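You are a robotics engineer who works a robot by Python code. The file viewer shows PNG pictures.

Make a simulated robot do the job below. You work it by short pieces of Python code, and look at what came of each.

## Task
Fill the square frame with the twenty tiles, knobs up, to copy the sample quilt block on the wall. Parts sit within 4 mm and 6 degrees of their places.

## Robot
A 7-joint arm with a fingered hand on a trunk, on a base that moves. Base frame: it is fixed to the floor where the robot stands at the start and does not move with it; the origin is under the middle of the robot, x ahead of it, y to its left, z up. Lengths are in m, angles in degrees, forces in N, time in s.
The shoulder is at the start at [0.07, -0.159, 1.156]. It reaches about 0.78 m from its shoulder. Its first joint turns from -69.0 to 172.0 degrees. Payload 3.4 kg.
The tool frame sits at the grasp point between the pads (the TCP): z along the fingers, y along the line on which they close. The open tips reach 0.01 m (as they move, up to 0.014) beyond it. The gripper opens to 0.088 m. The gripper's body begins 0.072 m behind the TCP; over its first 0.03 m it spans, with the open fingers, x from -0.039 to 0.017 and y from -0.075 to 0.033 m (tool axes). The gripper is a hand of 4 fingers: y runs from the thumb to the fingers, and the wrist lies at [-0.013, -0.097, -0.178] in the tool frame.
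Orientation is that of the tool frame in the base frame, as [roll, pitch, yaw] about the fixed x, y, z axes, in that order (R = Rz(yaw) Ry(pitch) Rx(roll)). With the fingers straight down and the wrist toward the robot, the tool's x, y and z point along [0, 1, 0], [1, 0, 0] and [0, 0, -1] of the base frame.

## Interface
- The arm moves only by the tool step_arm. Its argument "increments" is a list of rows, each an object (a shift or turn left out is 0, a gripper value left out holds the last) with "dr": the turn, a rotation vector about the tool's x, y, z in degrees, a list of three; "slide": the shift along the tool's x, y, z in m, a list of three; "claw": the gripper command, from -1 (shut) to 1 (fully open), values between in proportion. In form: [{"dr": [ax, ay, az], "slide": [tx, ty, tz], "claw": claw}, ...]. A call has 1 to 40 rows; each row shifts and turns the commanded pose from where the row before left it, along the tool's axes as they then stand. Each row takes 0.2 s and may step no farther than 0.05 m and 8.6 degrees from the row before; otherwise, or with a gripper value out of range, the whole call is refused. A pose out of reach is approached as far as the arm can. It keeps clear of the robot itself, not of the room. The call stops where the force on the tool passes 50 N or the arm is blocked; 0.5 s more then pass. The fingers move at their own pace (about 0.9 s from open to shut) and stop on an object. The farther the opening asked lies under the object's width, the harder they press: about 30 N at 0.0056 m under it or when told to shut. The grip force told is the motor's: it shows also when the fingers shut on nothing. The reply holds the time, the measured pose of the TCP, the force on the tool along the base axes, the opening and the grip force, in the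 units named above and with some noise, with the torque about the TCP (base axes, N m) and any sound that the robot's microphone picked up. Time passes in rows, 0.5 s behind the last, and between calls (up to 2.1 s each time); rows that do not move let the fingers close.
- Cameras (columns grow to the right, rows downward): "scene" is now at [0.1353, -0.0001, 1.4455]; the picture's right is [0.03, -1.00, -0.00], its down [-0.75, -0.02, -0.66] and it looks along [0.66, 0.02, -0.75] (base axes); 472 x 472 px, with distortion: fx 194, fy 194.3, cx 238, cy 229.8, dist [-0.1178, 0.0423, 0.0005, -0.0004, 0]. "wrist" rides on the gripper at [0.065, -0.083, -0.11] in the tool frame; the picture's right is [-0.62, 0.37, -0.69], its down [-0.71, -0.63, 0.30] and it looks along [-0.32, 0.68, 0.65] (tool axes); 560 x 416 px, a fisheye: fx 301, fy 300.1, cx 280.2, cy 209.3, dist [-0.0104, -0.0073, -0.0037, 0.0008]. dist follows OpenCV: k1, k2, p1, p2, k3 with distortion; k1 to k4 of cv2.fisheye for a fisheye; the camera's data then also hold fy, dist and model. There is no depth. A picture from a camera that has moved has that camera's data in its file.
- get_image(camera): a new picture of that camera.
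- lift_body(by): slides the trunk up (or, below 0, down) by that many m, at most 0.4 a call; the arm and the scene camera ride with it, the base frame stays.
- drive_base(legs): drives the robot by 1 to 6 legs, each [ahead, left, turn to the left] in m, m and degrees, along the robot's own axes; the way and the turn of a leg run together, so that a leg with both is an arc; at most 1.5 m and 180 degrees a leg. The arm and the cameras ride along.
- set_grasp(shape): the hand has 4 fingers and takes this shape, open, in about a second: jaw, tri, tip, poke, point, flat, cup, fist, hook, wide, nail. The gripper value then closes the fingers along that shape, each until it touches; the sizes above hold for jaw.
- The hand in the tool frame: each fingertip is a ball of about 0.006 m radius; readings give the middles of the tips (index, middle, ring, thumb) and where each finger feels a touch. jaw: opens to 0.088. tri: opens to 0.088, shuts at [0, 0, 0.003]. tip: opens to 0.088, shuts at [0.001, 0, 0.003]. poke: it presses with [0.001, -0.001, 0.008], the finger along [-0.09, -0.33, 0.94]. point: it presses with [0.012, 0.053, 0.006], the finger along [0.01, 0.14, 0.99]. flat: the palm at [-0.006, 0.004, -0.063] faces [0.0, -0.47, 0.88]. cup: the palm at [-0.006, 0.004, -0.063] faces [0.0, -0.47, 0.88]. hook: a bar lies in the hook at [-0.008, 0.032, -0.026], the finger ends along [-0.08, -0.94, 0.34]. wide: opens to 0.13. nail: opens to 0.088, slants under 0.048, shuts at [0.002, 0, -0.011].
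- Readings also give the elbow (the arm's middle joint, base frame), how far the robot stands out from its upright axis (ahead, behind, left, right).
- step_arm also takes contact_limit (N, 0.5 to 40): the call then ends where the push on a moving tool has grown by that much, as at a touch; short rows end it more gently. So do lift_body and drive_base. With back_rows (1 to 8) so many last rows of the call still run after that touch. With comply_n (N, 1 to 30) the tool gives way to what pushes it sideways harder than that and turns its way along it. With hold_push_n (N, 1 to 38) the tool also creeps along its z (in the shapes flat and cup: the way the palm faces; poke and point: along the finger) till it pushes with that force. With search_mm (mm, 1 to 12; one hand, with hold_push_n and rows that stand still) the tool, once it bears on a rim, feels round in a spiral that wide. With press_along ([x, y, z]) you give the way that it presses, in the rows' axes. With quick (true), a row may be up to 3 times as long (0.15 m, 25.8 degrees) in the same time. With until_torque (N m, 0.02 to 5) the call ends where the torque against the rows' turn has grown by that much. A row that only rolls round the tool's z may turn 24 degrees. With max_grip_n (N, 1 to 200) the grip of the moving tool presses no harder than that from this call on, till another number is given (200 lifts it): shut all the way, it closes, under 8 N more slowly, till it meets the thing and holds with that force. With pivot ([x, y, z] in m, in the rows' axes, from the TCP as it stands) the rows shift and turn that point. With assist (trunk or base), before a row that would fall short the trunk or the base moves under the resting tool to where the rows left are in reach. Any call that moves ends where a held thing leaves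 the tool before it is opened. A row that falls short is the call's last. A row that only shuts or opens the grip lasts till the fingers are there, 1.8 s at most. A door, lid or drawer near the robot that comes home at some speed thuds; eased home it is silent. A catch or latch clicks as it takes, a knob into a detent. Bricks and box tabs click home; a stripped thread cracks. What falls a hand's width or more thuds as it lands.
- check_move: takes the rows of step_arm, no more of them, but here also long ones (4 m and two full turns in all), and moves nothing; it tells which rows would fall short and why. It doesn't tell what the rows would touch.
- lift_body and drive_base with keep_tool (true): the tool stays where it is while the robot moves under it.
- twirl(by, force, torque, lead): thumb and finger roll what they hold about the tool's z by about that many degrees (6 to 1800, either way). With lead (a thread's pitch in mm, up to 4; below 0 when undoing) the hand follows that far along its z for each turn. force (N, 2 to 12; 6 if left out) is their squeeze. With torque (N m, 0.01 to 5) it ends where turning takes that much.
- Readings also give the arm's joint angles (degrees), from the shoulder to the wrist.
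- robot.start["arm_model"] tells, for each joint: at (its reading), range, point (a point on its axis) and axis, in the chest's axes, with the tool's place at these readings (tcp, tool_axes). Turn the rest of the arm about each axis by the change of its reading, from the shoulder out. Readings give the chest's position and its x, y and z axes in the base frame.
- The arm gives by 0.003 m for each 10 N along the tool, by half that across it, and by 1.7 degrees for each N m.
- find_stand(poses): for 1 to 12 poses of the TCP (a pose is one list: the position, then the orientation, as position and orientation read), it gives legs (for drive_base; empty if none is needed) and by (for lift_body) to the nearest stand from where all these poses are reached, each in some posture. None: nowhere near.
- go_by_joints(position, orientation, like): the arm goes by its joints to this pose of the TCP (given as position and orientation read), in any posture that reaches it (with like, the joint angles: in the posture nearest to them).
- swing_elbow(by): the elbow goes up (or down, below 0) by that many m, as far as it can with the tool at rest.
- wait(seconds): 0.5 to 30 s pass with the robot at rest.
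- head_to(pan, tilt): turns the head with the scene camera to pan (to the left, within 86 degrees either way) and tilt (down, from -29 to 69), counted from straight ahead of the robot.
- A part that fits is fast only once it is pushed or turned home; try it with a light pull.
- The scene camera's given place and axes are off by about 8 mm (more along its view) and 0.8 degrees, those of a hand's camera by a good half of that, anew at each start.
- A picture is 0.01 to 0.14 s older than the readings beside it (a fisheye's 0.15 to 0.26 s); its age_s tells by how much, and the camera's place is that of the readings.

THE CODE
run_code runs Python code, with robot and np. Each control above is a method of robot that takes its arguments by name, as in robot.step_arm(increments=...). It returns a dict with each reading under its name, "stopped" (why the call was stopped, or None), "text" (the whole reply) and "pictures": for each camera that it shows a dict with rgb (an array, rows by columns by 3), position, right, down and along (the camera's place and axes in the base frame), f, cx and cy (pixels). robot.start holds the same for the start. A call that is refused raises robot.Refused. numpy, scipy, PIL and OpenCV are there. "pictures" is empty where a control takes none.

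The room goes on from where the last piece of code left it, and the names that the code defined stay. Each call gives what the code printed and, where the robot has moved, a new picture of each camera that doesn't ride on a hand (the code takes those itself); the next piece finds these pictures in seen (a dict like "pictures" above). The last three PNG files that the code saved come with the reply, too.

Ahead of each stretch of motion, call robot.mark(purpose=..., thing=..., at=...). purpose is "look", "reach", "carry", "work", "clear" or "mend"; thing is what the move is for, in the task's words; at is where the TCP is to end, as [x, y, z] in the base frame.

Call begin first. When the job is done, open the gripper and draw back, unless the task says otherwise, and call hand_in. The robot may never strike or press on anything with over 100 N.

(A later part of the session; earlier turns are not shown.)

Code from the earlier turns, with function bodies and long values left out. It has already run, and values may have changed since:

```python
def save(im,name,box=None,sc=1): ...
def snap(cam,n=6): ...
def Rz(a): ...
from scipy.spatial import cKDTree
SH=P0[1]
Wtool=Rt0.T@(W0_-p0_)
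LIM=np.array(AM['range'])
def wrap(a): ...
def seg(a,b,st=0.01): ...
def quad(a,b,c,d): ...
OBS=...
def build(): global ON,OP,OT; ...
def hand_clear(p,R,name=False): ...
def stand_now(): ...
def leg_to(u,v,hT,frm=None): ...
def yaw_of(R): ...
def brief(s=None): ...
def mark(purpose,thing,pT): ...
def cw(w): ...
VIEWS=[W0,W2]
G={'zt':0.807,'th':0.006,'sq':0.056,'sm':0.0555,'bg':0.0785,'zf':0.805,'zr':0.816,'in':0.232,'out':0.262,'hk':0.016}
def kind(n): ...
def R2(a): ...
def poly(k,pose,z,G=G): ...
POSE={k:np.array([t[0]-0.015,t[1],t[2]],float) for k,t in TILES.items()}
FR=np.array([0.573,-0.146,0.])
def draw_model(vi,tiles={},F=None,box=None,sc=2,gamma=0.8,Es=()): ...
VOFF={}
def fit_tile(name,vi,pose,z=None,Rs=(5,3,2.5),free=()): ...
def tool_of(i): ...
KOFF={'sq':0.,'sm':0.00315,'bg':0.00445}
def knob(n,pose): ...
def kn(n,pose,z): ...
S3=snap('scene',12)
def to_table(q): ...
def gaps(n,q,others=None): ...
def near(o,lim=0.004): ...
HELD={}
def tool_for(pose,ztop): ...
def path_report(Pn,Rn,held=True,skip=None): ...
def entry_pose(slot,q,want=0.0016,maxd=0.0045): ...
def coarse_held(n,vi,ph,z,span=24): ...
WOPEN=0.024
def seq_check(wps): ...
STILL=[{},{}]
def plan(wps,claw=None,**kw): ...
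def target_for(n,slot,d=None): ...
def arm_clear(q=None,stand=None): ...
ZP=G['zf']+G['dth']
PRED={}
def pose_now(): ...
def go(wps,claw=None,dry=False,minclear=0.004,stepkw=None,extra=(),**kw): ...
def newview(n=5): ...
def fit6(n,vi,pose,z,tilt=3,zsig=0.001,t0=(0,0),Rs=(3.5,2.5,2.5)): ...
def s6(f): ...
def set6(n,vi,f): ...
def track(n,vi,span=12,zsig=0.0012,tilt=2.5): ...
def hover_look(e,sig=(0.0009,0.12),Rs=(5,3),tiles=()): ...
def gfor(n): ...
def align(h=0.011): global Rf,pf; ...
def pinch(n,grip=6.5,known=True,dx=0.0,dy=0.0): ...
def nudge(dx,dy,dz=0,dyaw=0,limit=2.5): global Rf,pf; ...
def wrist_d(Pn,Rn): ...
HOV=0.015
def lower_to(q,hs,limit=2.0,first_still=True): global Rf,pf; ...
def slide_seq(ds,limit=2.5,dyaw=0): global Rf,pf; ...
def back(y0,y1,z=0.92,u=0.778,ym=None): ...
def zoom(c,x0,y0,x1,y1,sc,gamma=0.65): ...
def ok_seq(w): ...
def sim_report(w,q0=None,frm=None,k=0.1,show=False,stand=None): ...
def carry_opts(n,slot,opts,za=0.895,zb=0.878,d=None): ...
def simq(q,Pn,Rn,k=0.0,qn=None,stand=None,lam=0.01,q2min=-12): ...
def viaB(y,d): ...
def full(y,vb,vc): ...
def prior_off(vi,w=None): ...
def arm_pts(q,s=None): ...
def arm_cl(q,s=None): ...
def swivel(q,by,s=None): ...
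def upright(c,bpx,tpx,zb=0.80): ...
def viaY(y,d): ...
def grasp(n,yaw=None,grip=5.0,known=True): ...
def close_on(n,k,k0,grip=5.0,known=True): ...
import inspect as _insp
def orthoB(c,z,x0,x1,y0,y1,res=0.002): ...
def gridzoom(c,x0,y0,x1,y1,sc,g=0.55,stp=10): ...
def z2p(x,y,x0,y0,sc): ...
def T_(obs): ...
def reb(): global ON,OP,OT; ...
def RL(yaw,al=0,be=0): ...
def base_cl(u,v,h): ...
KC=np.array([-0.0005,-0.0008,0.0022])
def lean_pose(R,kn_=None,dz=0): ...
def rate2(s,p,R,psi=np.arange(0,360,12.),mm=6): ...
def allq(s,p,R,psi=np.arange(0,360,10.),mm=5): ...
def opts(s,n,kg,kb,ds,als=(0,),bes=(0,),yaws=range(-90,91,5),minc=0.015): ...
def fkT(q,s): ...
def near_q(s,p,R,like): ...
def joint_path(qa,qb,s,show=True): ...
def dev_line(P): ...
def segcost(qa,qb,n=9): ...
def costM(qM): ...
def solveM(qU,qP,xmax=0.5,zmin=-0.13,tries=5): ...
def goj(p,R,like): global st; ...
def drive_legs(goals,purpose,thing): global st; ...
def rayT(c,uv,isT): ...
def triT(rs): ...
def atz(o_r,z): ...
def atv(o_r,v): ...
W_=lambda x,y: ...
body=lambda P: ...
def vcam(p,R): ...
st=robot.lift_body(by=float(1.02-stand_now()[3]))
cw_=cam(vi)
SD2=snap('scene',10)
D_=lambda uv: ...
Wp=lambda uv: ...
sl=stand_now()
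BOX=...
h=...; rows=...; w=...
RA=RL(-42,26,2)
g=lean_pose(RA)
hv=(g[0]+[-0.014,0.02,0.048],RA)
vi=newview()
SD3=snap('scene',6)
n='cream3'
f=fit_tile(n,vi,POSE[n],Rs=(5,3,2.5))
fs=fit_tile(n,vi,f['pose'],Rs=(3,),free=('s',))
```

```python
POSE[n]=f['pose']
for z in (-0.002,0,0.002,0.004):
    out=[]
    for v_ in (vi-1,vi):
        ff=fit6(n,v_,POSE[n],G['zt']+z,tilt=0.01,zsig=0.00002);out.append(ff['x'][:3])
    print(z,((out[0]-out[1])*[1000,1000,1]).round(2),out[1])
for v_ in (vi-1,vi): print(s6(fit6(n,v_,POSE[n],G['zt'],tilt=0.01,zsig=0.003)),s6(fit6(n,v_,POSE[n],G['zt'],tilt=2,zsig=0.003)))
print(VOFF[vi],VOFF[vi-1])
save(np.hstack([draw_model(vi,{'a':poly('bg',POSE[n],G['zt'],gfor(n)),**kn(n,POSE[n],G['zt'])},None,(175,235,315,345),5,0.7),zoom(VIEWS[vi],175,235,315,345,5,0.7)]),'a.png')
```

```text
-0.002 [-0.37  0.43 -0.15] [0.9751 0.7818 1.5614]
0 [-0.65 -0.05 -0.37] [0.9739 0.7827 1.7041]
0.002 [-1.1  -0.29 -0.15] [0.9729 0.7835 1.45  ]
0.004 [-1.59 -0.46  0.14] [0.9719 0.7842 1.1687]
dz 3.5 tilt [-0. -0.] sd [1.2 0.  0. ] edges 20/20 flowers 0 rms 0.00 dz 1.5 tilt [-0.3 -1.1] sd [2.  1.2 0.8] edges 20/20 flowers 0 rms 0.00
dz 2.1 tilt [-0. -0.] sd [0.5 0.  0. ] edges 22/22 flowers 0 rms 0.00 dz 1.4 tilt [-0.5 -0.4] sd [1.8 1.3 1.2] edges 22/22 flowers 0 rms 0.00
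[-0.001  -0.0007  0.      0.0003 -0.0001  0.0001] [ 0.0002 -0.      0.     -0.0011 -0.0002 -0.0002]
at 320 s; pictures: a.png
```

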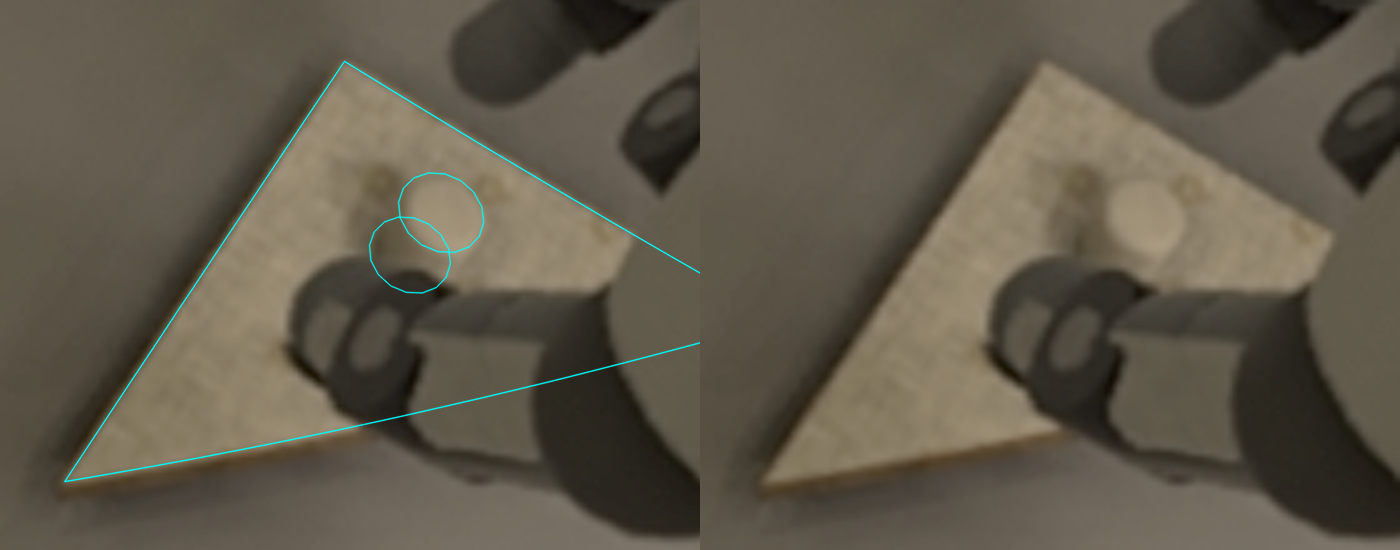

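```python
ZC=G['zt']+0.0005;POSE[n]=fit6(n,vi,POSE[n],ZC,tilt=0.01,zsig=0.00002)['x'][:3]
KN=np.r_[knob(n,POSE[n]),ZC+0.010];g=lean_pose(RA);w=[(g[0]+[0,0,0.017],RA),g]
rows,Pn,Rn=plan(w,vmax=0.012,ease=(0.5,0.2));Q=simq(st['joint angles'],Pn,Rn,0.03);print(len(rows),[float(round(arm_cl(q),3)) for q in Q],wrist_d(Pn,Rn).max())
go(w,vmax=0.012,ease=(0.5,0.2),extra=STILL,minclear=0.015);print(arm_clear())
def precheck_l(n,z):
    vi=newview();p=coarse_held(n,vi,POSE[n],z,4);f=fit6(n,vi,p,z,tilt=0.01,zsig=0.0006);pt,Rt=tool_of(vi)
    yl=Rt[:,1]*[1,1,0];yl/=np.linalg.norm(yl);L=np.c_[np.cross([0,0,1],yl),yl,[0,0,1]];c0=pt+Rt@KC
    k=L.T@(f['o']+f['M']@[KOFF[kind(n)],0,0.01]-c0);k0=L.T@(np.r_[knob(n,POSE[n]),z+0.01]-c0)
    print('knob off the pinch point (side, along, up)',(k*1000).round(1),'by the earlier fit',(k0*1000).round(1),s6(f))
    bx=(170,190,330,350);save(np.hstack([draw_model(vi,{'a':f['P'],**kn(n,f['x'][:3],f['o'][2])},None,bx,4,0.6),zoom(VIEWS[vi],*bx,4,0.6)]),'b.png');return k,k0,f,L
k,k0,f,L=precheck_l(n,ZC)
```

```text
7 [0.049, 0.046, 0.042, 0.038, 0.037, 0.037, 0.036] 0.5571764167890637
t 321.7 p [0.9776 0.7828 0.8206] yaw -42.12 z [ 0.315  0.304 -0.899] F [-0.1, -0.3, 1.1] w 0.0251 g 0.1 q [91.1, 25.7, -74.4, 42.6, -138.1, 45.7, -89.6]  
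    {'mean force': [0.6, -0.26, 0.42], 'touch': [None, None, None, [-0.0045, -0.021, 0.0097]], "joints allow a turn about the tool's z of": [10.0, -60.0]}
('elbow', array([0.585, 0.646, 1.017]), 'fore 0.037 rodsL', 'upper 0.086')
knob off the pinch point (side, along, up) [ 0.1 -1.5  1. ] by the earlier fit [-0.1  0.   0. ] dz 1.0 tilt [-0. -0.] sd [0.3 0.  0. ] edges 25/25 flowers 0 rms 0.00
at 322 s; pictures: scene, b.png
```

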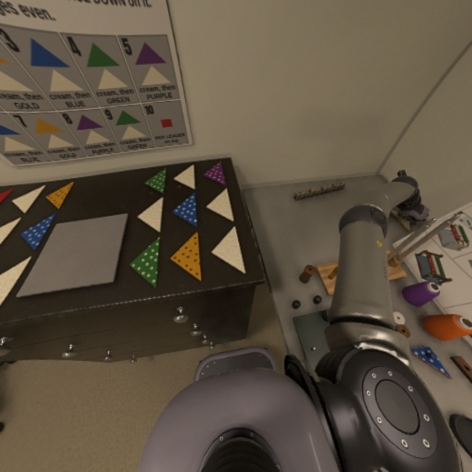

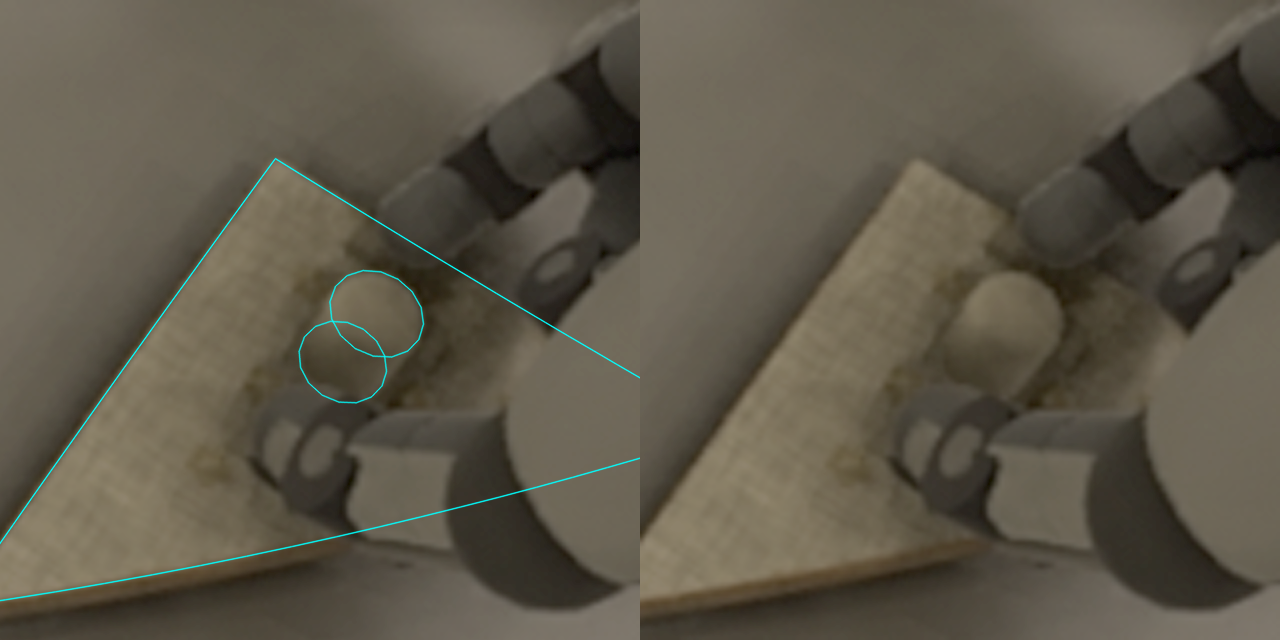

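```python
import dis,io
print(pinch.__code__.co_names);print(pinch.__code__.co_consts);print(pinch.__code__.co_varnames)
b=io.StringIO();dis.dis(pinch,file=b);t=b.getvalue().split('\n');print(' '.join(x.split('(',1)[1][:-1] if '(' in x else x.split()[-2] if len(x.split())>2 else '' for x in t if x.strip())[:3500])
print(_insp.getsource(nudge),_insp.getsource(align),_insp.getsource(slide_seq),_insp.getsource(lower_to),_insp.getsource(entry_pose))
```

```text
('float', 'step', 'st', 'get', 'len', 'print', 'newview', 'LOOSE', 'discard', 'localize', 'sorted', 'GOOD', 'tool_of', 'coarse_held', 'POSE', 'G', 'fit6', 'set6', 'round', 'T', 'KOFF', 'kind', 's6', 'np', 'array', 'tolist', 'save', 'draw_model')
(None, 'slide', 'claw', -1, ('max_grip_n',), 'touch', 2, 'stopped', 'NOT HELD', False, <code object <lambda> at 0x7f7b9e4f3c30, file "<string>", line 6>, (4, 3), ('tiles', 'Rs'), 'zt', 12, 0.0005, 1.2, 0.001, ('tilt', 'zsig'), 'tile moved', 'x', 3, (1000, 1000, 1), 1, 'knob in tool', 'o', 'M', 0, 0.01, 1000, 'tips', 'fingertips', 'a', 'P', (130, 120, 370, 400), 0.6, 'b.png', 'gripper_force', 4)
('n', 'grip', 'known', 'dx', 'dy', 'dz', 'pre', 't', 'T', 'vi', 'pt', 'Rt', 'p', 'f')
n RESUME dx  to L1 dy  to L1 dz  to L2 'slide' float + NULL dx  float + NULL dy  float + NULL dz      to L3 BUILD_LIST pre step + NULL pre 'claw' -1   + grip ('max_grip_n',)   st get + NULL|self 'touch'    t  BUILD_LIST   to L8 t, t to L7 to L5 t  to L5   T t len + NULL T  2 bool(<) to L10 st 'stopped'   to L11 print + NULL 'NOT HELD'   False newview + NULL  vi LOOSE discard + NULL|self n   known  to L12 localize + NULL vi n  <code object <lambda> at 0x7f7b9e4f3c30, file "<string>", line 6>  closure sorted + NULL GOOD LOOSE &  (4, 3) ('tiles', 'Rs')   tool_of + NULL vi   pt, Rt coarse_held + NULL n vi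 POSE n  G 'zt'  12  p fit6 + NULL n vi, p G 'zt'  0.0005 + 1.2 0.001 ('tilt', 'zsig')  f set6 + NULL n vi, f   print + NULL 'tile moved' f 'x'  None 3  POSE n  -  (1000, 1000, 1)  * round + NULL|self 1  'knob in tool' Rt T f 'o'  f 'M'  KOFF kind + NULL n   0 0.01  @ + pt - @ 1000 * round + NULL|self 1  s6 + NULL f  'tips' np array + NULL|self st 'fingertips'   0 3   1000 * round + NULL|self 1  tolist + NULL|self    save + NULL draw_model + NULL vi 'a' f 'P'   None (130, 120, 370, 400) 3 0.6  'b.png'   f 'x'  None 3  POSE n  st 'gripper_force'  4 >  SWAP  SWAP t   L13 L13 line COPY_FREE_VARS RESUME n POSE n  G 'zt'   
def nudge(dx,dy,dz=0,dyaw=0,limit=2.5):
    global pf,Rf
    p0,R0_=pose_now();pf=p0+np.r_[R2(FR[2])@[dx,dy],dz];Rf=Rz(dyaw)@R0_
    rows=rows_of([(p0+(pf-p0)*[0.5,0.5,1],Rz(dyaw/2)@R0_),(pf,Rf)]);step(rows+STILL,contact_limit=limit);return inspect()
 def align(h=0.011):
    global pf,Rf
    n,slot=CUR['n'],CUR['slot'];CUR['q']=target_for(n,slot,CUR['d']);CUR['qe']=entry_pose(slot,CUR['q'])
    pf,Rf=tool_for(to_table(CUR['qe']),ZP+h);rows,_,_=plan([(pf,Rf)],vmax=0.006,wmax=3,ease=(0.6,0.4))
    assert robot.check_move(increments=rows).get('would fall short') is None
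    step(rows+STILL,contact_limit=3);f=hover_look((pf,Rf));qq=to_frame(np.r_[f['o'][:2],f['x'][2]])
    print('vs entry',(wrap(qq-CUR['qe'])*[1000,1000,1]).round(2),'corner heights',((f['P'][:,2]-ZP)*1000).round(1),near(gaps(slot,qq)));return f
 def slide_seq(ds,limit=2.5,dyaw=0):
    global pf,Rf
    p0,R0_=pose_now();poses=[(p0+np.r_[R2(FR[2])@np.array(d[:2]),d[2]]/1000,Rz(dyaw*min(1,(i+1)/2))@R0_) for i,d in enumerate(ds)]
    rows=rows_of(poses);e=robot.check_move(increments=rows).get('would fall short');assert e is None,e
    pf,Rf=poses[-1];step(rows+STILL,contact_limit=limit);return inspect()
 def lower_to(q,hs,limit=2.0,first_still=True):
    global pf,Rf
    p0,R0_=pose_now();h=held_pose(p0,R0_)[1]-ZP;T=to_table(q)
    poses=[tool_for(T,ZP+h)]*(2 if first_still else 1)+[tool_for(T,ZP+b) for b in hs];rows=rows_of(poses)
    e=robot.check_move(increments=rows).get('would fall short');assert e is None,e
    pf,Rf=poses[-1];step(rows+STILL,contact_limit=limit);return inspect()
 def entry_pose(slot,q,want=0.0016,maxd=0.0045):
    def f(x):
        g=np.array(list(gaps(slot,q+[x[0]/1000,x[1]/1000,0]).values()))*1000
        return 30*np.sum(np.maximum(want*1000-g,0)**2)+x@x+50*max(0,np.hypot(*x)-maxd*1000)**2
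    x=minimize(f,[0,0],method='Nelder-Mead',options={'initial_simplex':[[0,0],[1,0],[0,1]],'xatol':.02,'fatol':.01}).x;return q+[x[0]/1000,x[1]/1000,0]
at 322 s; pictures: none, as the robot has not moved
```

```python
pt,Rt=pose_now();d=Rt.T@(L@[0.0001,-0.001,0.0013]);print(d)
ok=pinch(n,5.0,False,*[float(a) for a in d]);print(ok,HELD,arm_clear())
```

```text
[ 0.0007 -0.001  -0.0012]
t 323.6 p [0.9767 0.7837 0.8213] yaw -42.16 z [ 0.317  0.304 -0.898] F [-0.5, -0.3, 0.3] w 0.0085 g 4.5 q [91.2, 25.5, -74.5, 42.7, -138.1, 45.8, -89.6]  
    {'mean force': [-0.01, 0.13, 0.14], 'touch': [[0.0002, 0.0056, 0.0031], None, None, [-0.0001, -0.0075, 0.0016]], "joints allow a turn about the tool's z of": [10.0, -60.0]}
tile moved [-1.4  1.7 -0.1] knob in tool [-0.2 -1.9  1.9] dz 1.5 tilt [-1.7 -0.6] sd [0.7 1.  0.8] edges 26/27 flowers 0 rms 0.00 tips [[1.0, 8.5, 3.1], [-0.6, -12.0, 2.3]]
True {'name': 'cream3', 'c': array([-0.0074, -0.0052,  0.0094]), 'R': array([[ 0.6147,  0.647 ,  0.4512],
       [ 0.7226, -0.6912,  0.0069],
       [ 0.3163,  0.3218, -0.8924]])} ('elbow', array([0.584, 0.647, 1.018]), 'fore 0.039 rodsL', 'upper 0.087')
at 324 s; pictures: scene, b.png
```

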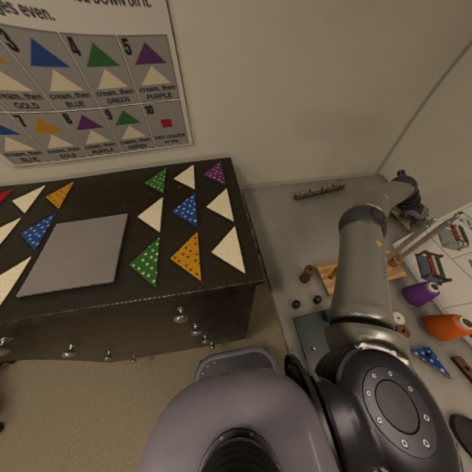

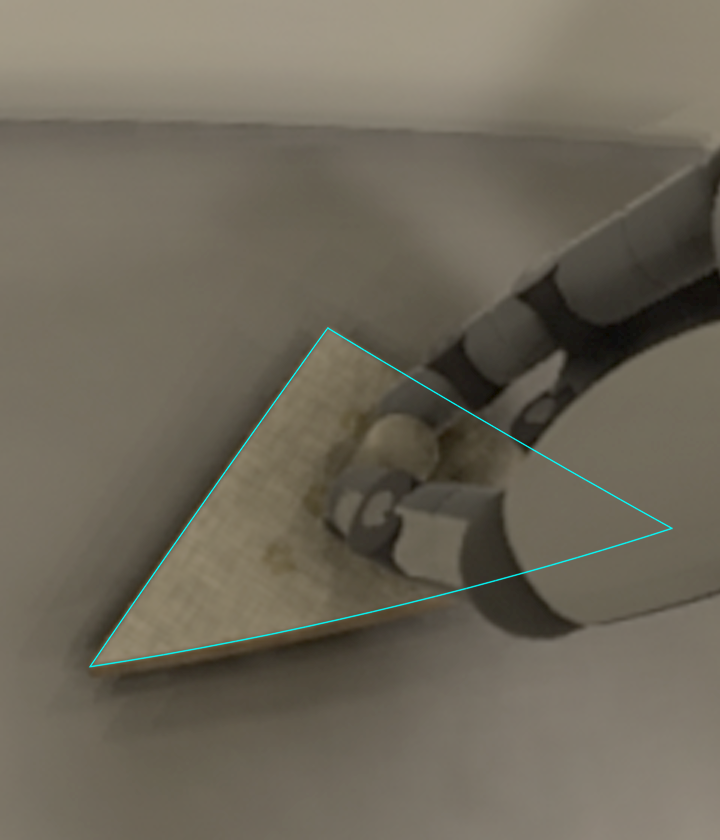

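```python
vi=len(VIEWS)-1;f=fit6(n,vi,POSE[n],ZC,tilt=0.3,zsig=0.0005);set6(n,vi,f);print(s6(f),f['x'][:3]);POSE[n]=f['x'][:3]
def sweep(goals,frm,p,R,q=None):
    out=[];s=frm;pb=Rz(-s[2])@(p-[s[0],s[1],0]);Rb=Rz(-s[2])@R
    for g in goals:
        leg=leg_to(*g,frm=s[:3])
        for t in np.linspace(0,1,15):
            th=np.radians(leg[2]*t);d=np.array(leg[:2])*t
            if abs(th)>1e-5: d=np.array([[np.sin(th),-(1-np.cos(th))],[1-np.cos(th),np.sin(th)]])/th@d
            o=np.r_[np.array(s[:2])+R2(s[2])@d,0];h=s[2]+leg[2]*t;P=o+Rz(h)@pb
            out.append((*base_cl(o[0],o[1],h),hand_clear(P,Rz(h)@Rb),OT.query(P-[0,0,0.015])[0]-0.06,arm_cl(q,(o[0],o[1],h,frm[3])) if q is not None else 9,*P[:2]))
        s=(*g,frm[3])
    return np.array(out)
DR=np.vstack([seg(np.array([-0.4,0.632,0]),np.array([0.37,0.632,0]),0.005),seg(np.array([0.37,0.632,0]),np.array([0.37,1.0,0]),0.005),[[0.182+0.02*np.cos(t),0.612+0.012*np.sin(t),0] for t in np.radians(np.arange(0,360,15))]])[:,:2];DT=cKDTree(DR)
sD=stand_now();S2_=(0.37,0.26,15);pg,Rg=pose_now();q0=np.array(st['joint angles']);print(base_cl(*sD[:3]))
for gs in [[S2_],[(0.272,0.275,85),S2_],[(0.28,0.26,70),S2_]]:
    o=sweep(gs,sD,np.array([0.66,0.77,1.12]),Rg);print(gs,o[:,:5].min(0).round(3),o[:,5].max().round(2),o[:16,0].round(3))
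CUR={'n':n,'slot':'cream_B','d':None};q=target_for(n,'cream_B');qe=entry_pose('cream_B',q);print(q,near(gaps('cream_B',q)),(qe-q)*1000,near(gaps('cream_B',qe)))
e=tool_for(to_table(qe),ZP+HOV);print(e[0],yaw_of(e[1]))
for Pc,dy in [((0.66,0.77,0.985),0),((0.67,0.76,0.985),30),((0.68,0.76,1.0),45),((0.70,0.74,1.06),45),((0.72,0.66,1.09),30)]:
    w=[(pg+[0,0.003,0.025],Rg),(np.array([0.90,0.83,0.93]),Rg),(np.array([0.79,0.81,Pc[2]]),Rz(dy*0.4)@Rg),(np.array(Pc),Rz(dy)@Rg)]
    rows,Pn,Rn=plan(w,wmax=8.3);Q=simq(q0,Pn,Rn,0.03,q2min=-22)
    print(Pc,dy,len(rows),Q[-1].round(),'arm %.3f hand %.3f'%(min(arm_cl(q_) for q_ in Q[3:]),min(hand_clear(p,R) for p,R in zip(Pn[3:],Rn[3:]))),robot.check_move(increments=rows).get('would fall short'))
    sH=(*sD[:3],1.156);p1,R1=fkT(Q[-1],sH);o=sweep([(0.272,0.275,85),S2_],sH,p1,R1,Q[-1]);print('    sweep',o[:,:5].min(0).round(3),o[-1,5:].round(2))
    s2=(*S2_,1.156);p2,R2_=fkT(Q[-1],s2);w2=[(np.array([0.6,-0.15,0.93]),e[1]),(e[0]+[0,0,0.03],e[1]),e];rows,Pn,Rn=plan(w2,frm=(p2,R2_),wmax=8.3);Q2=simq(Q[-1],Pn,Rn,0.03,stand=s2,q2min=-22)
    print('    place',len(rows),Q2[-1].round(),arm_pts(Q2[-1],s2)[3].round(2),'err',np.linalg.norm(fkT(Q2[-1],s2)[0]-e[0]).round(4),'margin',np.minimum(Q2-LIM[:,0],LIM[:,1]-Q2).min(0).round(),'arm %.3f'%min(arm_cl(q_,s2) for q_ in Q2))
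```

```text
dz 0.8 tilt [-0.1 -0.2] sd [0.4 0.3 0.3] edges 24/27 flowers 0 rms 0.00 [0.9724 0.7844 1.8022]
(np.float64(0.020454731514369433), np.float64(0.011245592701583373))
[(0.37, 0.26, 15)] [ 0.001 -0.     0.067  0.01   9.   ] 0.93 [0.02  0.01  0.001 0.001 0.004 0.018 0.019 0.022 0.028 0.036 0.05  0.069 0.092 0.115 0.134]
[(0.272, 0.275, 85), (0.37, 0.26, 15)] [0.02  0.011 0.079 0.014 9.   ] 0.92 [0.02  0.024 0.028 0.032 0.036 0.04  0.044 0.048 0.052 0.056 0.06  0.064 0.068 0.072 0.076 0.076]
[(0.28, 0.26, 70), (0.37, 0.26, 15)] [0.02  0.011 0.079 0.013 9.   ] 0.91 [0.02  0.023 0.026 0.029 0.031 0.033 0.036 0.038 0.041 0.043 0.047 0.05  0.053 0.057 0.061 0.061]
[-0.0953 -0.0005  0.    ] {'wB': 0.6, 'green_BR': 1.49, 'red_B': 1.15} [0.9286 1.4636 0.    ] {'wB': 1.53, 'green_BR': 2.96, 'red_B': 1.53}
[ 0.4859 -0.1464  0.8497] -44.47789524009207
(0.66, 0.77, 0.985) 0 14 [ 135.  -22.  -56.   94. -164.   55.  -79.] arm 0.080 hand 0.046 None
    sweep [ 0.02   0.011  0.037 -0.013  0.11 ] [ 0.92 -0.02]
    place 17 [ 170.   48.  -68.  144. -164.  -47. -172.] [ 0.57 -0.08  1.32] err 0.1498 margin [ 0.  1. 78.  0.  0. 63.  0.] arm 0.128
(0.67, 0.76, 0.985) 30 13 [ 156.  -22.  -44.  120. -164.   20. -108.] arm 0.088 hand 0.048 None
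    sweep [0.02  0.011 0.07  0.011 0.204] [ 0.89 -0.01]
    place 16 [ 170.   48.  -68.  144. -164.  -47. -172.] [ 0.57 -0.08  1.32] err 0.1498 margin [ 0.  2. 78.  0.  0. 68.  0.] arm 0.193
(0.68, 0.76, 1.0) 45 14 [ 160.  -21.  -46.  123. -142.   17. -149.] arm 0.083 hand 0.046 None
    sweep [0.02  0.011 0.083 0.028 0.22 ] [ 0.88 -0.01]
    place 17 [ 170.   48.  -68.  144. -164.  -47. -172.] [ 0.57 -0.08  1.32] err 0.1498 margin [ 0.  3. 78.  0.  0. 68.  0.] arm 0.193
(0.7, 0.74, 1.06) 45 15 [ 164.  -21.  -54.  117. -147.   27. -150.] arm 0.084 hand 0.046 None
    sweep [0.02  0.011 0.104 0.075 0.229] [ 0.87 -0.04]
    place 17 [ 170.   48.  -68.  144. -164.  -47. -172.] [ 0.57 -0.08  1.32] err 0.1498 margin [ 0.  2. 78.  0.  0. 68.  0.] arm 0.193
(0.72, 0.66, 1.09) 30 16 [ 169.  -22.  -60.  119. -164.   32. -132.] arm 0.086 hand 0.047 row 15, 16 (row 15: joint 3, 7 at its end (1 is at the shoulder); short by 0.007 m and 1.0 degrees; another posture of the arm reaches the last pose; with assist the robot looks for a place from which the rows are in reach)
    sweep [0.02  0.011 0.143 0.112 0.242] [ 0.81 -0.08]
    place 16 [ 170.   48.  -68.  144. -164.  -47. -172.] [ 0.57 -0.08  1.32] err 0.1498 margin [ 0.  1. 78.  0.  0. 68.  0.] arm 0.193
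at 324 s; pictures: scene
```

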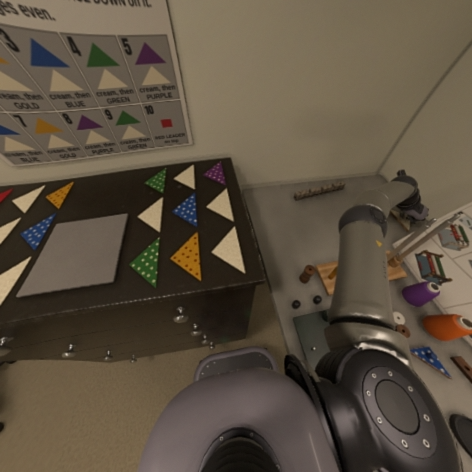

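```python
sH=(*sD[:3],1.156);s2=(*S2_,1.156);up_=np.array([0,0,1.156-sD[3]])
def toD(p,R,s_from=s2,s_to=sH):
    M=Rz(s_to[2]-s_from[2]);return M@(p-[s_from[0],s_from[1],s_from[3]])+[s_to[0],s_to[1],s_to[3]],M@R
def trial(Pa,ya,mids,show=True,k=0.03):
    w=[(pg+[0,0.003,0.025],Rg),(np.array([0.915,0.825,0.925]),Rg),(np.array(Pa),Rz(ya)@Rg)]
    rows,Pn,Rn=plan(w,wmax=8.3);Q=simq(q0,Pn,Rn,k,q2min=-22)
    w1=[(np.array(m[:3]),Rz(m[3])@Rg) for m in mids];rows1,Pn1,Rn1=plan(w1,frm=(w[-1][0]+up_,w[-1][1]),wmax=8.3);Q1=simq(Q[-1],Pn1,Rn1,k,stand=sH,q2min=-22)
    o=sweep([(0.28,0.26,70),S2_],sH,*w1[-1],Q1[-1]);p2,R2_=toD(*w1[-1],sH,s2)
    w2=[((p2*0.35+e[0]*0.65)*[1,1,0]+[0,0,0.95],e[1]),(e[0]+[0,0,0.03],e[1]),e];rows2,Pn2,Rn2=plan(w2,frm=(p2,R2_),wmax=8.3);Q2=simq(Q1[-1],Pn2,Rn2,k,stand=s2,q2min=-22)
    QA=np.vstack([Q,Q1,Q2])
    allw=w+[(a-up_,b) for a,b in w1]+[(toD(a,b)[0]-up_,toD(a,b)[1]) for a,b in w2]
    print(Pa,ya,mids,'\n   ',Q[-1].round(),Q1[-1].round(),Q2[-1].round(),'err',np.linalg.norm(fkT(Q2[-1],s2)[0]-e[0]).round(4),'\n    margin',np.minimum(QA-LIM[:,0],LIM[:,1]-QA).min(0).round(),'minq6 %.0f'%QA[:,5].min(),'rows',len(rows),len(rows1),len(rows2),
      'clear %.3f %.3f %.3f'%(min(arm_cl(q_,sH) for q_ in Q1),min(hand_clear(p,R) for p,R in zip(Pn1,Rn1)),min(OT.query(p-[0,0,0.015])[0]-0.06 for p in Pn1)),'sweep',o[:,2:5].min(0).round(3),p2.round(2),'\n    real:',seq_check(allw))
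    return w,w1,w2
_=trial((0.85,0.80,1.0),5,[(0.86,0.62,1.135,35),(0.82,0.45,1.11,65)])
_=trial((0.85,0.80,1.0),5,[(0.87,0.62,1.135,20),(0.85,0.45,1.11,40)])
_=trial((0.85,0.80,1.0),0,[(0.87,0.62,1.15,0),(0.85,0.45,1.15,10)])
_=trial((0.85,0.80,1.0),15,[(0.86,0.62,1.15,50),(0.80,0.40,1.1,75)])
```

```text
(0.85, 0.8, 1.0) 5 [(0.86, 0.62, 1.135, 35), (0.82, 0.45, 1.11, 65)] 
    [ 112.   -4.  -85.   74. -137.   53. -107.] [ 170.    2.  -75.  120. -164.   21. -172.] [ 170.   48.  -68.  144. -164.  -47. -172.] err 0.1498 
    margin [ 0. 17. 62.  0.  0. 59.  0.] minq6 -47 rows 9 12 11 clear 0.206 0.099 0.044 sweep [0.105 0.083 0.236] [ 0.62 -0.23  1.11] 
    real: row 5, 6, 7, 8 (row 5: joint 1, 7 at its end (1 is at the shoulder); short by 0.174 m and 30.0 degrees; another posture of the arm reaches the last pose; with assist the robot looks for a place from which the rows are in reach)
(0.85, 0.8, 1.0) 5 [(0.87, 0.62, 1.135, 20), (0.85, 0.45, 1.11, 40)] 
    [ 112.   -4.  -85.   74. -137.   53. -107.] [ 170.    5.  -84.  118. -157.   18. -172.] [ 170.   48.  -68.  144. -164.  -47. -172.] err 0.1498 
    margin [ 0. 17. 62.  0.  0. 59.  0.] minq6 -47 rows 9 12 12 clear 0.206 0.100 0.051 sweep [0.095 0.058 0.24 ] [ 0.63 -0.26  1.11] 
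    real: row 5, 6, 7, 8 (row 5: joint 1, 7 at its end (1 is at the shoulder); short by 0.116 m and 14.0 degrees; another posture of the arm reaches the last pose; with assist the robot looks for a place from which the rows are in reach)
(0.85, 0.8, 1.0) 0 [(0.87, 0.62, 1.15, 0), (0.85, 0.45, 1.15, 10)] 
    [ 110.   -3.  -87.   70. -138.   58. -101.] [ 168.   -2.  -92.  125. -144.   14. -168.] [ 170.   48.  -68.  144. -164.  -47. -172.] err 0.1498 
    margin [ 0. 17. 55.  0.  0. 57.  0.] minq6 -47 rows 9 12 14 clear 0.217 0.120 0.062 sweep [0.127 0.078 0.242] [ 0.63 -0.26  1.15] 
    real: row 6, 7, 8 (row 6: joint 1, 7 at its end (1 is at the shoulder); short by 0.227 m and 60.0 degrees; another posture of the arm reaches the last pose; with assist the robot looks for a place from which the rows are in reach)
(0.85, 0.8, 1.0) 15 [(0.86, 0.62, 1.15, 50), (0.8, 0.4, 1.1, 75)] 
    [ 118.   -4.  -80.   80. -135.   44. -121.] [ 170.   -2.  -74.  128. -164.   18. -172.] [ 170.   48.  -68.  144. -164.  -47. -172.] err 0.1498 
    margin [ 0. 19. 64.  0.  0. 60.  0.] minq6 -47 rows 9 14 10 clear 0.214 0.113 0.055 sweep [0.119 0.103 0.231] [ 0.57 -0.23  1.1 ] 
    real: row 4, 5, 6, 7, 8 (row 4: joint 1, 7 at its end (1 is at the shoulder); short by 0.037 m and 7.0 degrees; another posture of the arm reaches the last pose; with assist the robot looks for a place from which the rows are in reach)
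at 324 s; pictures: scene
```

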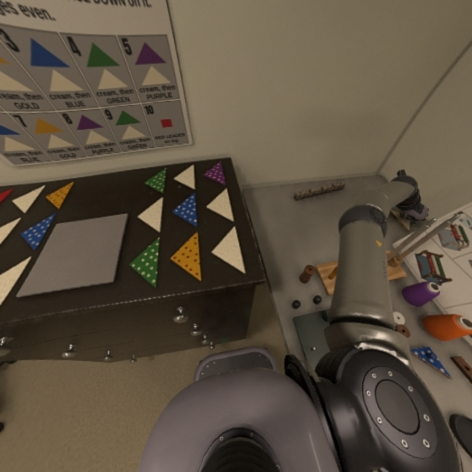

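```python
ye=wrap(yaw_of(e[1])-yaw_of(Rg))+(sD[2]-S2_[2])-360;print('turn needed',ye)
shH=np.array([*sH[:2],sH[3]])+Rz(sH[2])@SH
def WP(az,r,dz,dy,low=False):
    R=Rz(dy)@Rg;W=shH+[r*np.cos(np.radians(az)),r*np.sin(np.radians(az)),dz];return W-R@Wtool-(up_ if low else 0),R
def trial(A,M1,M2,k=0.03,real=True):
    w=[(pg+[0,0.003,0.025],Rg),(np.array([0.925,0.825,0.915]),Rg),WP(*A,True)]
    rows,Pn,Rn=plan(w,wmax=8.3);Q=simq(q0,Pn,Rn,k,q2min=-22)
    w1=[WP(*m) for m in M1];rows1,Pn1,Rn1=plan(w1,frm=(w[-1][0]+up_,w[-1][1]),wmax=8.3);Q1=simq(Q[-1],Pn1,Rn1,k,stand=sH,q2min=-22)
    o=sweep([(0.28,0.26,70),S2_],sH,*w1[-1],Q1[-1]);p2,R2_=toD(*w1[-1],sH,s2)
    w2=[toD(*WP(*m),sH,s2) for m in M2]+[(e[0]+[0,0,0.035],e[1]),e];rows2,Pn2,Rn2=plan(w2,frm=(p2,R2_),wmax=8.3);Q2=simq(Q1[-1],Pn2,Rn2,k,stand=s2,q2min=-22)
    QA=np.vstack([Q,Q1,Q2]);allw=w+[(a-up_,b) for a,b in w1]+[(toD(a,b)[0]-up_,toD(a,b)[1]) for a,b in w2]
    print(A,M1,M2,'\n   ',Q[-1].round(),Q1[-1].round(),Q2[-1].round(),'err',np.linalg.norm(fkT(Q2[-1],s2)[0]-e[0]).round(4),'\n    margin',np.minimum(QA-LIM[:,0],LIM[:,1]-QA).min(0).round(),'rows',len(rows),len(rows1),len(rows2),
      'out %.3f %.3f'%(min(arm_cl(q_,sD) for q_ in Q[3:]),min(hand_clear(p,R) for p,R in zip(Pn[3:],Rn[3:]))),'clear %.3f %.3f %.3f'%(min(arm_cl(q_,sH) for q_ in Q1),min(hand_clear(p,R) for p,R in zip(Pn1,Rn1)),min(OT.query(p-[0,0,0.015])[0]-0.06 for p in Pn1)),'sweep',o[:,2:5].min(0).round(3),
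      '\n    TCP',w[-1][0].round(2),[a[0].round(2).tolist() for a in w1],p2.round(2),[a[0].round(2).tolist() for a in w2[:-2]],'\n    real:',real and seq_check(allw))
    return w,w1,w2,QA
r_=trial((49,0.51,0.13,-15),[(27,0.47,0.12,-70),(1,0.43,0.05,-130)],[(-20,0.38,-0.06,-200)])
print(r_[3][::3].round())
_=trial((49,0.51,0.13,-15),[(27,0.47,0.12,-60),(5,0.44,0.06,-110)],[(-20,0.40,-0.08,-200)])
_=trial((49,0.51,0.13,-10),[(27,0.47,0.13,-50),(5,0.44,0.08,-85)],[(-20,0.40,-0.04,-160),(-35,0.36,-0.1,-230)])
```

```text
turn needed -287.81898531111517
(49, 0.51, 0.13, -15) [(27, 0.47, 0.12, -70), (1, 0.43, 0.05, -130)] [(-20, 0.38, -0.06, -200)] 
    [ 107.    9.  -93.   59. -139.   68.  -90.] [  91.   41.  -99.   94. -138.  101.  -53.] [108.  75. -73. 121. -67. 103.  47.] err 0.0 
    margin [60. 31. 44. 21. 22.  2. 81.] rows 9 17 23 out 0.079 0.026 clear 0.109 0.086 0.036 sweep [0.127 0.105 0.108] 
    TCP [0.9  0.76 1.  ] [[0.9, 0.49, 1.13], [0.78, 0.31, 1.06]] [ 0.48 -0.23  1.06] [[0.46, -0.12, 0.95]] 
    real: None
[[  91.   26.  -76.   41. -137.   48.  -90.]
 [  99.   18.  -82.   46. -137.   55.  -91.]
 [ 106.   10.  -90.   57. -140.   66.  -90.]
 [ 106.    9.  -93.   60. -139.   69.  -90.]
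 [ 104.   10.  -98.   71. -140.   75.  -83.]
 [ 102.   18. -102.   76. -142.   82.  -76.]
 [  99.   24. -103.   82. -142.   90.  -67.]
 [  95.   32. -101.   90. -140.   97.  -58.]
 [  92.   40.  -99.   94. -138.  101.  -53.]
 [  89.   42.  -97.   94. -136.  105.  -49.]
 [  91.   46.  -90.   96. -132.  111.  -30.]
 [  95.   52.  -85.  102. -125.  112.  -13.]
 [  99.   59.  -82.  107. -115.  112.    3.]
 [ 106.   66.  -84.  108. -104.  113.   20.]
 [ 109.   70.  -84.  114.  -89.  112.   34.]
 [ 110.   71.  -81.  123.  -72.  108.   47.]
 [ 108.   75.  -73.  121.  -67.  103.   47.]]
(49, 0.51, 0.13, -15) [(27, 0.47, 0.12, -60), (5, 0.44, 0.06, -110)] [(-20, 0.4, -0.08, -200)] 
    [ 107.    9.  -93.   59. -139.   68.  -90.] [  92.   38. -100.   90. -137.   92.  -63.] [105.  74. -70. 121. -66. 103.  48.] err 0.0 
    margin [63. 32. 44. 21. 23.  3. 81.] rows 9 16 26 out 0.079 0.026 clear 0.116 0.076 0.019 sweep [0.11  0.068 0.114] 
    TCP [0.9  0.76 1.  ] [[0.92, 0.5, 1.13], [0.83, 0.32, 1.07]] [ 0.5  -0.27  1.07] [[0.46, -0.14, 0.93]] 
    real: None
(49, 0.51, 0.13, -10) [(27, 0.47, 0.13, -50), (5, 0.44, 0.08, -85)] [(-20, 0.4, -0.04, -160), (-35, 0.36, -0.1, -230)] 
    [ 108.    9.  -91.   59. -138.   65.  -94.] [  97.   38. -103.   89. -135.   75.  -81.] [102.  74. -68. 121. -66. 104.  48.] err 0.0 
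    margin [62. 32. 44. 21. 25.  2. 78.] rows 9 15 29 out 0.078 0.029 clear 0.132 0.069 0.009 sweep [0.076 0.028 0.119] 
    TCP [0.9  0.77 1.  ] [[0.94, 0.52, 1.14], [0.88, 0.31, 1.09]] [ 0.5  -0.33  1.09] [[0.37, -0.16, 0.97], [0.44, -0.1, 0.91]] 
    real: None
at 324 s; pictures: scene
```

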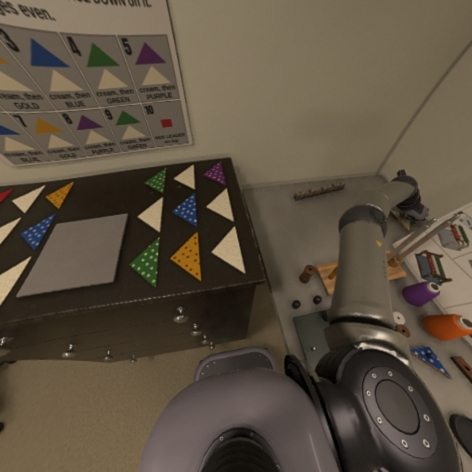

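```python
w,w1,w2,QA=trial((54,0.50,0.13,-10),[(28,0.47,0.13,-70),(1,0.43,0.05,-130)],[(-20,0.38,-0.06,-200)])
mark('carry','cream tile',tool_for(to_table(q),ZP)[0])
go(w,wmax=8.3,vmax=0.035,minclear=0.02);print(arm_clear())
assert not st['stopped'] and len([t for t in st.get('touch',[]) if t is not None])>=2
st=robot.lift_body(by=float(1.156-stand_now()[3]));PRED.clear();brief();print(st['stopped'],arm_clear(),np.round(stand_now(),3))
vi=newview();f=track(n,vi);save(draw_model(vi,{'*':f['P']},None,None,2,0.7),'a.png')
```

```text
(54, 0.5, 0.13, -10) [(28, 0.47, 0.13, -70), (1, 0.43, 0.05, -130)] [(-20, 0.38, -0.06, -200)] 
    [ 107.    2.  -91.   63. -139.   67.  -91.] [  92.   41.  -99.   94. -138.  101.  -52.] [108.  75. -73. 121. -67. 103.  47.] err 0.0 
    margin [60. 25. 43. 21. 20.  2. 81.] rows 9 18 23 out 0.080 0.048 clear 0.111 0.090 0.046 sweep [0.127 0.105 0.111] 
    TCP [0.86 0.79 1.  ] [[0.9, 0.5, 1.14], [0.78, 0.31, 1.06]] [ 0.48 -0.23  1.06] [[0.46, -0.12, 0.95]] 
    real: None
t 326.1 p [0.8633 0.7839 0.998 ] yaw -52.13 z [ 0.367  0.248 -0.897] F [-0.4, 0.2, -0.7] w 0.0074 g 4.9 q [109.6, 0.9, -87.5, 65.4, -143.5, 64.2, -90.1]  
    {'touch': [[-0.0002, 0.0052, 0.0027], None, None, [0.0003, -0.0068, 0.0015]], "joints allow a turn about the tool's z of": [40.0, -70.0]}
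('elbow', array([0.471, 0.671, 1.113]), 'fore 0.143 dresser', 'upper 0.104')
t 328.4 p [0.8629 0.7854 1.1336] yaw -52.12 z [ 0.366  0.247 -0.897] F [0.3, 1.3, 0.0] w 0.0074 g 5.0 q [109.6, 0.8, -87.0, 65.5, -143.9, 64.0, -89.8]  
    {'touch': [[0.0, 0.0057, 0.0028], None, None, [0.0, -0.0071, 0.002]]}
None ('elbow', array([0.47 , 0.671, 1.249]), 'fore 0.243 rodsL', 'upper 0.222') [ 0.278  0.34  89.544  1.156]
in hand: shift [-0.  -0.4  0.6] tilt change [ 0.4 -0.2] dz 0.7 tilt [ 0.4 -0.4] sd [1.  1.2 0.8] edges 19/26 flowers 0 rms 0.00 height 299.4
at 328 s; pictures: scene, a.png
```

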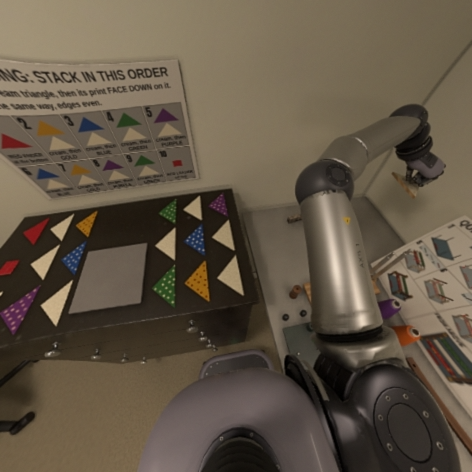

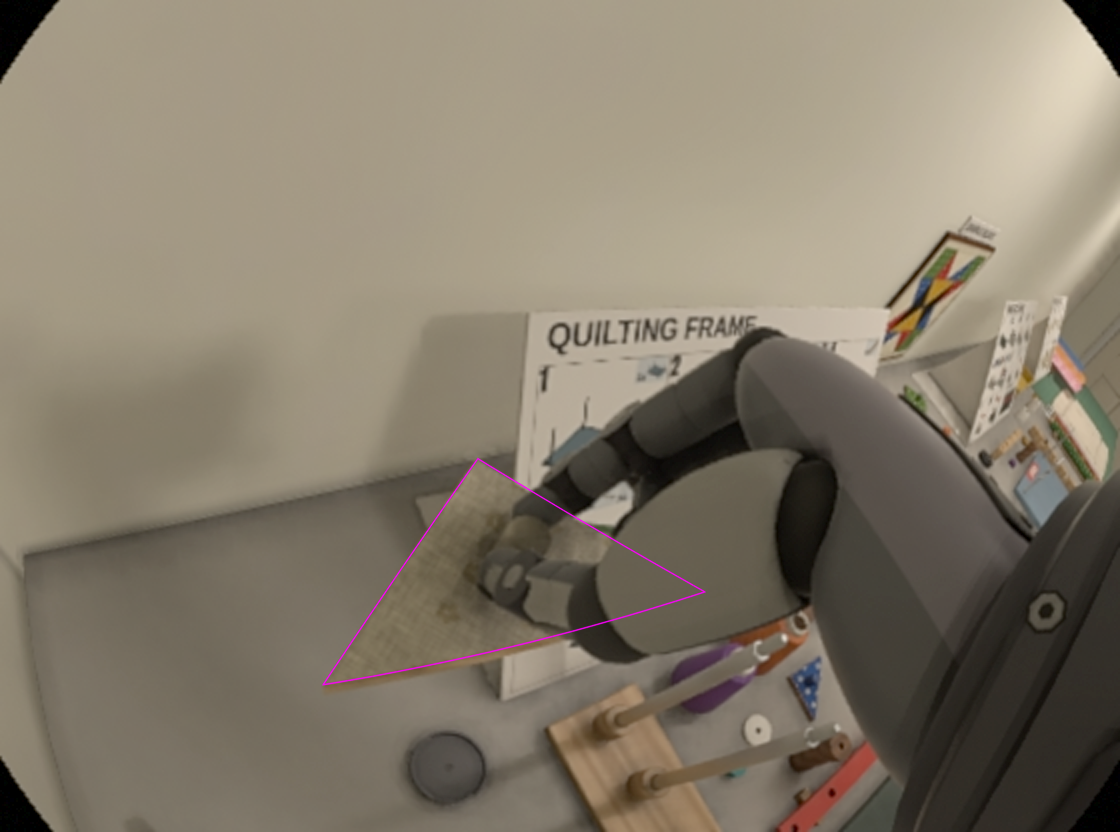

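```python
go(w1,wmax=8.3,vmax=0.04,minclear=0.03);print(arm_clear())
assert not st['stopped'] and len([t for t in st.get('touch',[]) if t is not None])>=2
gs=[(0.276,0.265,72),S2_];o=sweep(gs,stand_now(),*pose_now(),st['joint angles']);print(o[:,:5].min(0).round(3),o[:6,1].round(3))
assert o[:,0].min()>0.015 and o[:,1].min()>0.009 and o[:,2:5].min()>0.05
drive_legs(gs,'carry','cream tile');print(arm_clear())
vi=newview();f=track(n,vi);save(draw_model(vi,{'*':f['P']},FR,None,2,0.7),'a.png')
```

```text
t 333.0 p [0.7777 0.3099 1.0565] yaw -171.75 z [ 0.031 -0.434 -0.9  ] F [-0.7, -0.3, -0.2] w 0.0074 g 4.7 q [97.8, 39.8, -98.7, 94.7, -141.9, 97.3, -49.8]  
    {'touch': [[0.0, 0.0053, 0.0041], None, None, [0.0001, -0.0071, 0.0021]], "joints allow a turn about the tool's z of": [240.0, -140.0]}
('elbow', array([0.638, 0.601, 1.19 ]), 'fore 0.136 rodsL', 'upper 0.135')
[0.019 0.012 0.128 0.106 0.13 ] [0.012 0.012 0.013 0.014 0.015 0.016]
t 336.8 p [ 0.4746 -0.2307  1.0578] yaw 113.09 z [-0.412 -0.143 -0.9  ] F [-0.4, -0.2, -0.2] w 0.0089 g 5.1 q [97.8, 39.9, -98.8, 94.4, -142.0, 97.8, -49.4]  
    {'touch': [[0.0004, 0.0042, 0.0035], None, None, [0.0004, -0.0079, 0.0021]]}
None [ 0.37   0.256 14.803  1.159] [0.331, 0.254, 0.254, 0.65] []
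('elbow', array([ 0.716, -0.023,  1.191]), 'fore 0.266 teal', 'upper 0.259')
in hand: shift [-0.  -0.5  0. ] tilt change [0.3 1.5] dz -0.4 tilt [0.2 1.8] sd [0.9 1.3 0.7] edges 27/28 flowers 0 rms 0.00 height 222.8
at 337 s; pictures: scene, a.png
```

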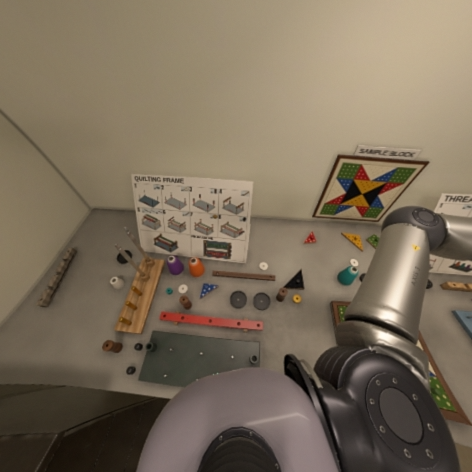

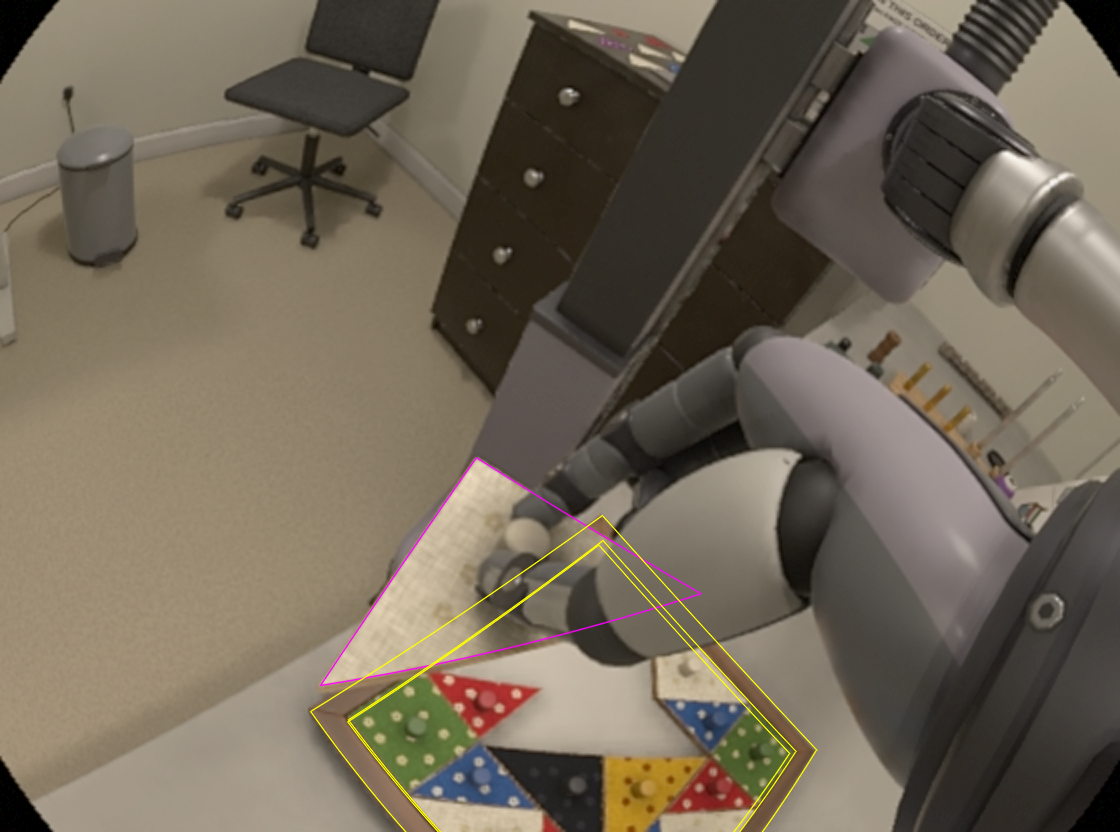

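```python
slot='cream_B';q=target_for(n,slot);qe=entry_pose(slot,q,want=0.0025);CUR={'n':n,'slot':slot,'q':q,'qe':qe,'d':None};e=tool_for(to_table(qe),ZP+HOV+0.002)
p0,R0_=pose_now();print((qe-q)*1000,near(gaps(slot,qe)),yaw_of(R0_),yaw_of(e[1]))
dyw=(yaw_of(e[1])-yaw_of(R0_))%360-360
w=[(np.array([0.462,-0.135,0.955]),Rz(-dyw*0.55)@e[1]),(e[0]+[0,0,0.03],e[1]),e]
rows,Pn,Rn=plan(w,wmax=8.3);print(dyw,len(rows),path_report(Pn,Rn,True),sim_report(w,k=0.03),wrist_d(Pn,Rn).min())
mark('carry','cream tile',tool_for(to_table(q),ZP)[0]);go(w,wmax=8.3,extra=STILL,minclear=0.008);print(arm_clear())
f=hover_look(e,sig=((.003,.003,.002),(.2,.2,.4)),Rs=(8,5,3))
```

```text
[1.7295 3.4141 0.    ] {'wB': 2.33, 'red_B': 2.34} 113.0797203948599 -44.98952148339601
-158.06924187825592 23 ([191, 192, 192, 182, 171, 159, 148, 137, 126, 115, 105, 97, 89, 82, 75, 68, 62, 55, 49, 43, 37, 29, 19, 13], np.float64(10.6)) (array([108.8616,  73.0568, -72.6225, 123.5703, -65.5445, 101.2179,  45.6737]), 'rows 23 minq2 40 armclear 0.209 elbowz 1.17 hand 0.206 wrist 0.311') 0.31050785865986746
t 341.9 p [ 0.486  -0.1449  0.8508] yaw -45.22 z [ 0.309  0.276 -0.91 ] F [0.2, 0.4, -0.4] w 0.0066 g 5.3 q [131.8, 73.8, -92.1, 123.9, -69.6, 96.3, 43.3]  
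    {'mean force': [-0.35, -0.44, -0.69], 'touch': [[-0.0001, 0.005, 0.0034], None, None, [0.0002, -0.0062, 0.0023]], "joints allow a turn about the tool's z of": [90.0, -250.0]}
('elbow', array([ 0.581, -0.136,  1.191]), 'fore 0.304 rodsR', 'upper 0.282')
view 122 vs prior [-0.   0.8  0. ] [-0.04 -0.18 -0.12] nF [3, 3, 43] nT 143 mad 0.13
in hand: shift [-0.  -0.6  0.3] tilt change [ 0.  -0.6] dz -0.1 tilt [-0.1 -1. ] sd [0.9 1.1 1.1] edges 26/27 flowers 0 rms 0.00 height 17.0
refit {'cream_L': ([-0.3, 0.3, 0.1], 33, 38), 'blue_L': ([0.0, -0.2, -0.1], 15, 15), 'black_R': ([0.2, -0.2, -0.1], 29, 30), 'yellow_T': ([-0.1, 0.3, -0.0], 22, 23)}
target [-0.0953 -0.0005  0.    ] {'wB': 0.6, 'green_BR': 1.49, 'red_B': 1.15} entry [0.9 1.5 0. ] {'wB': 1.53, 'green_BR': 2.96, 'red_B': 1.53}
at 342 s; pictures: scene, a.png
```

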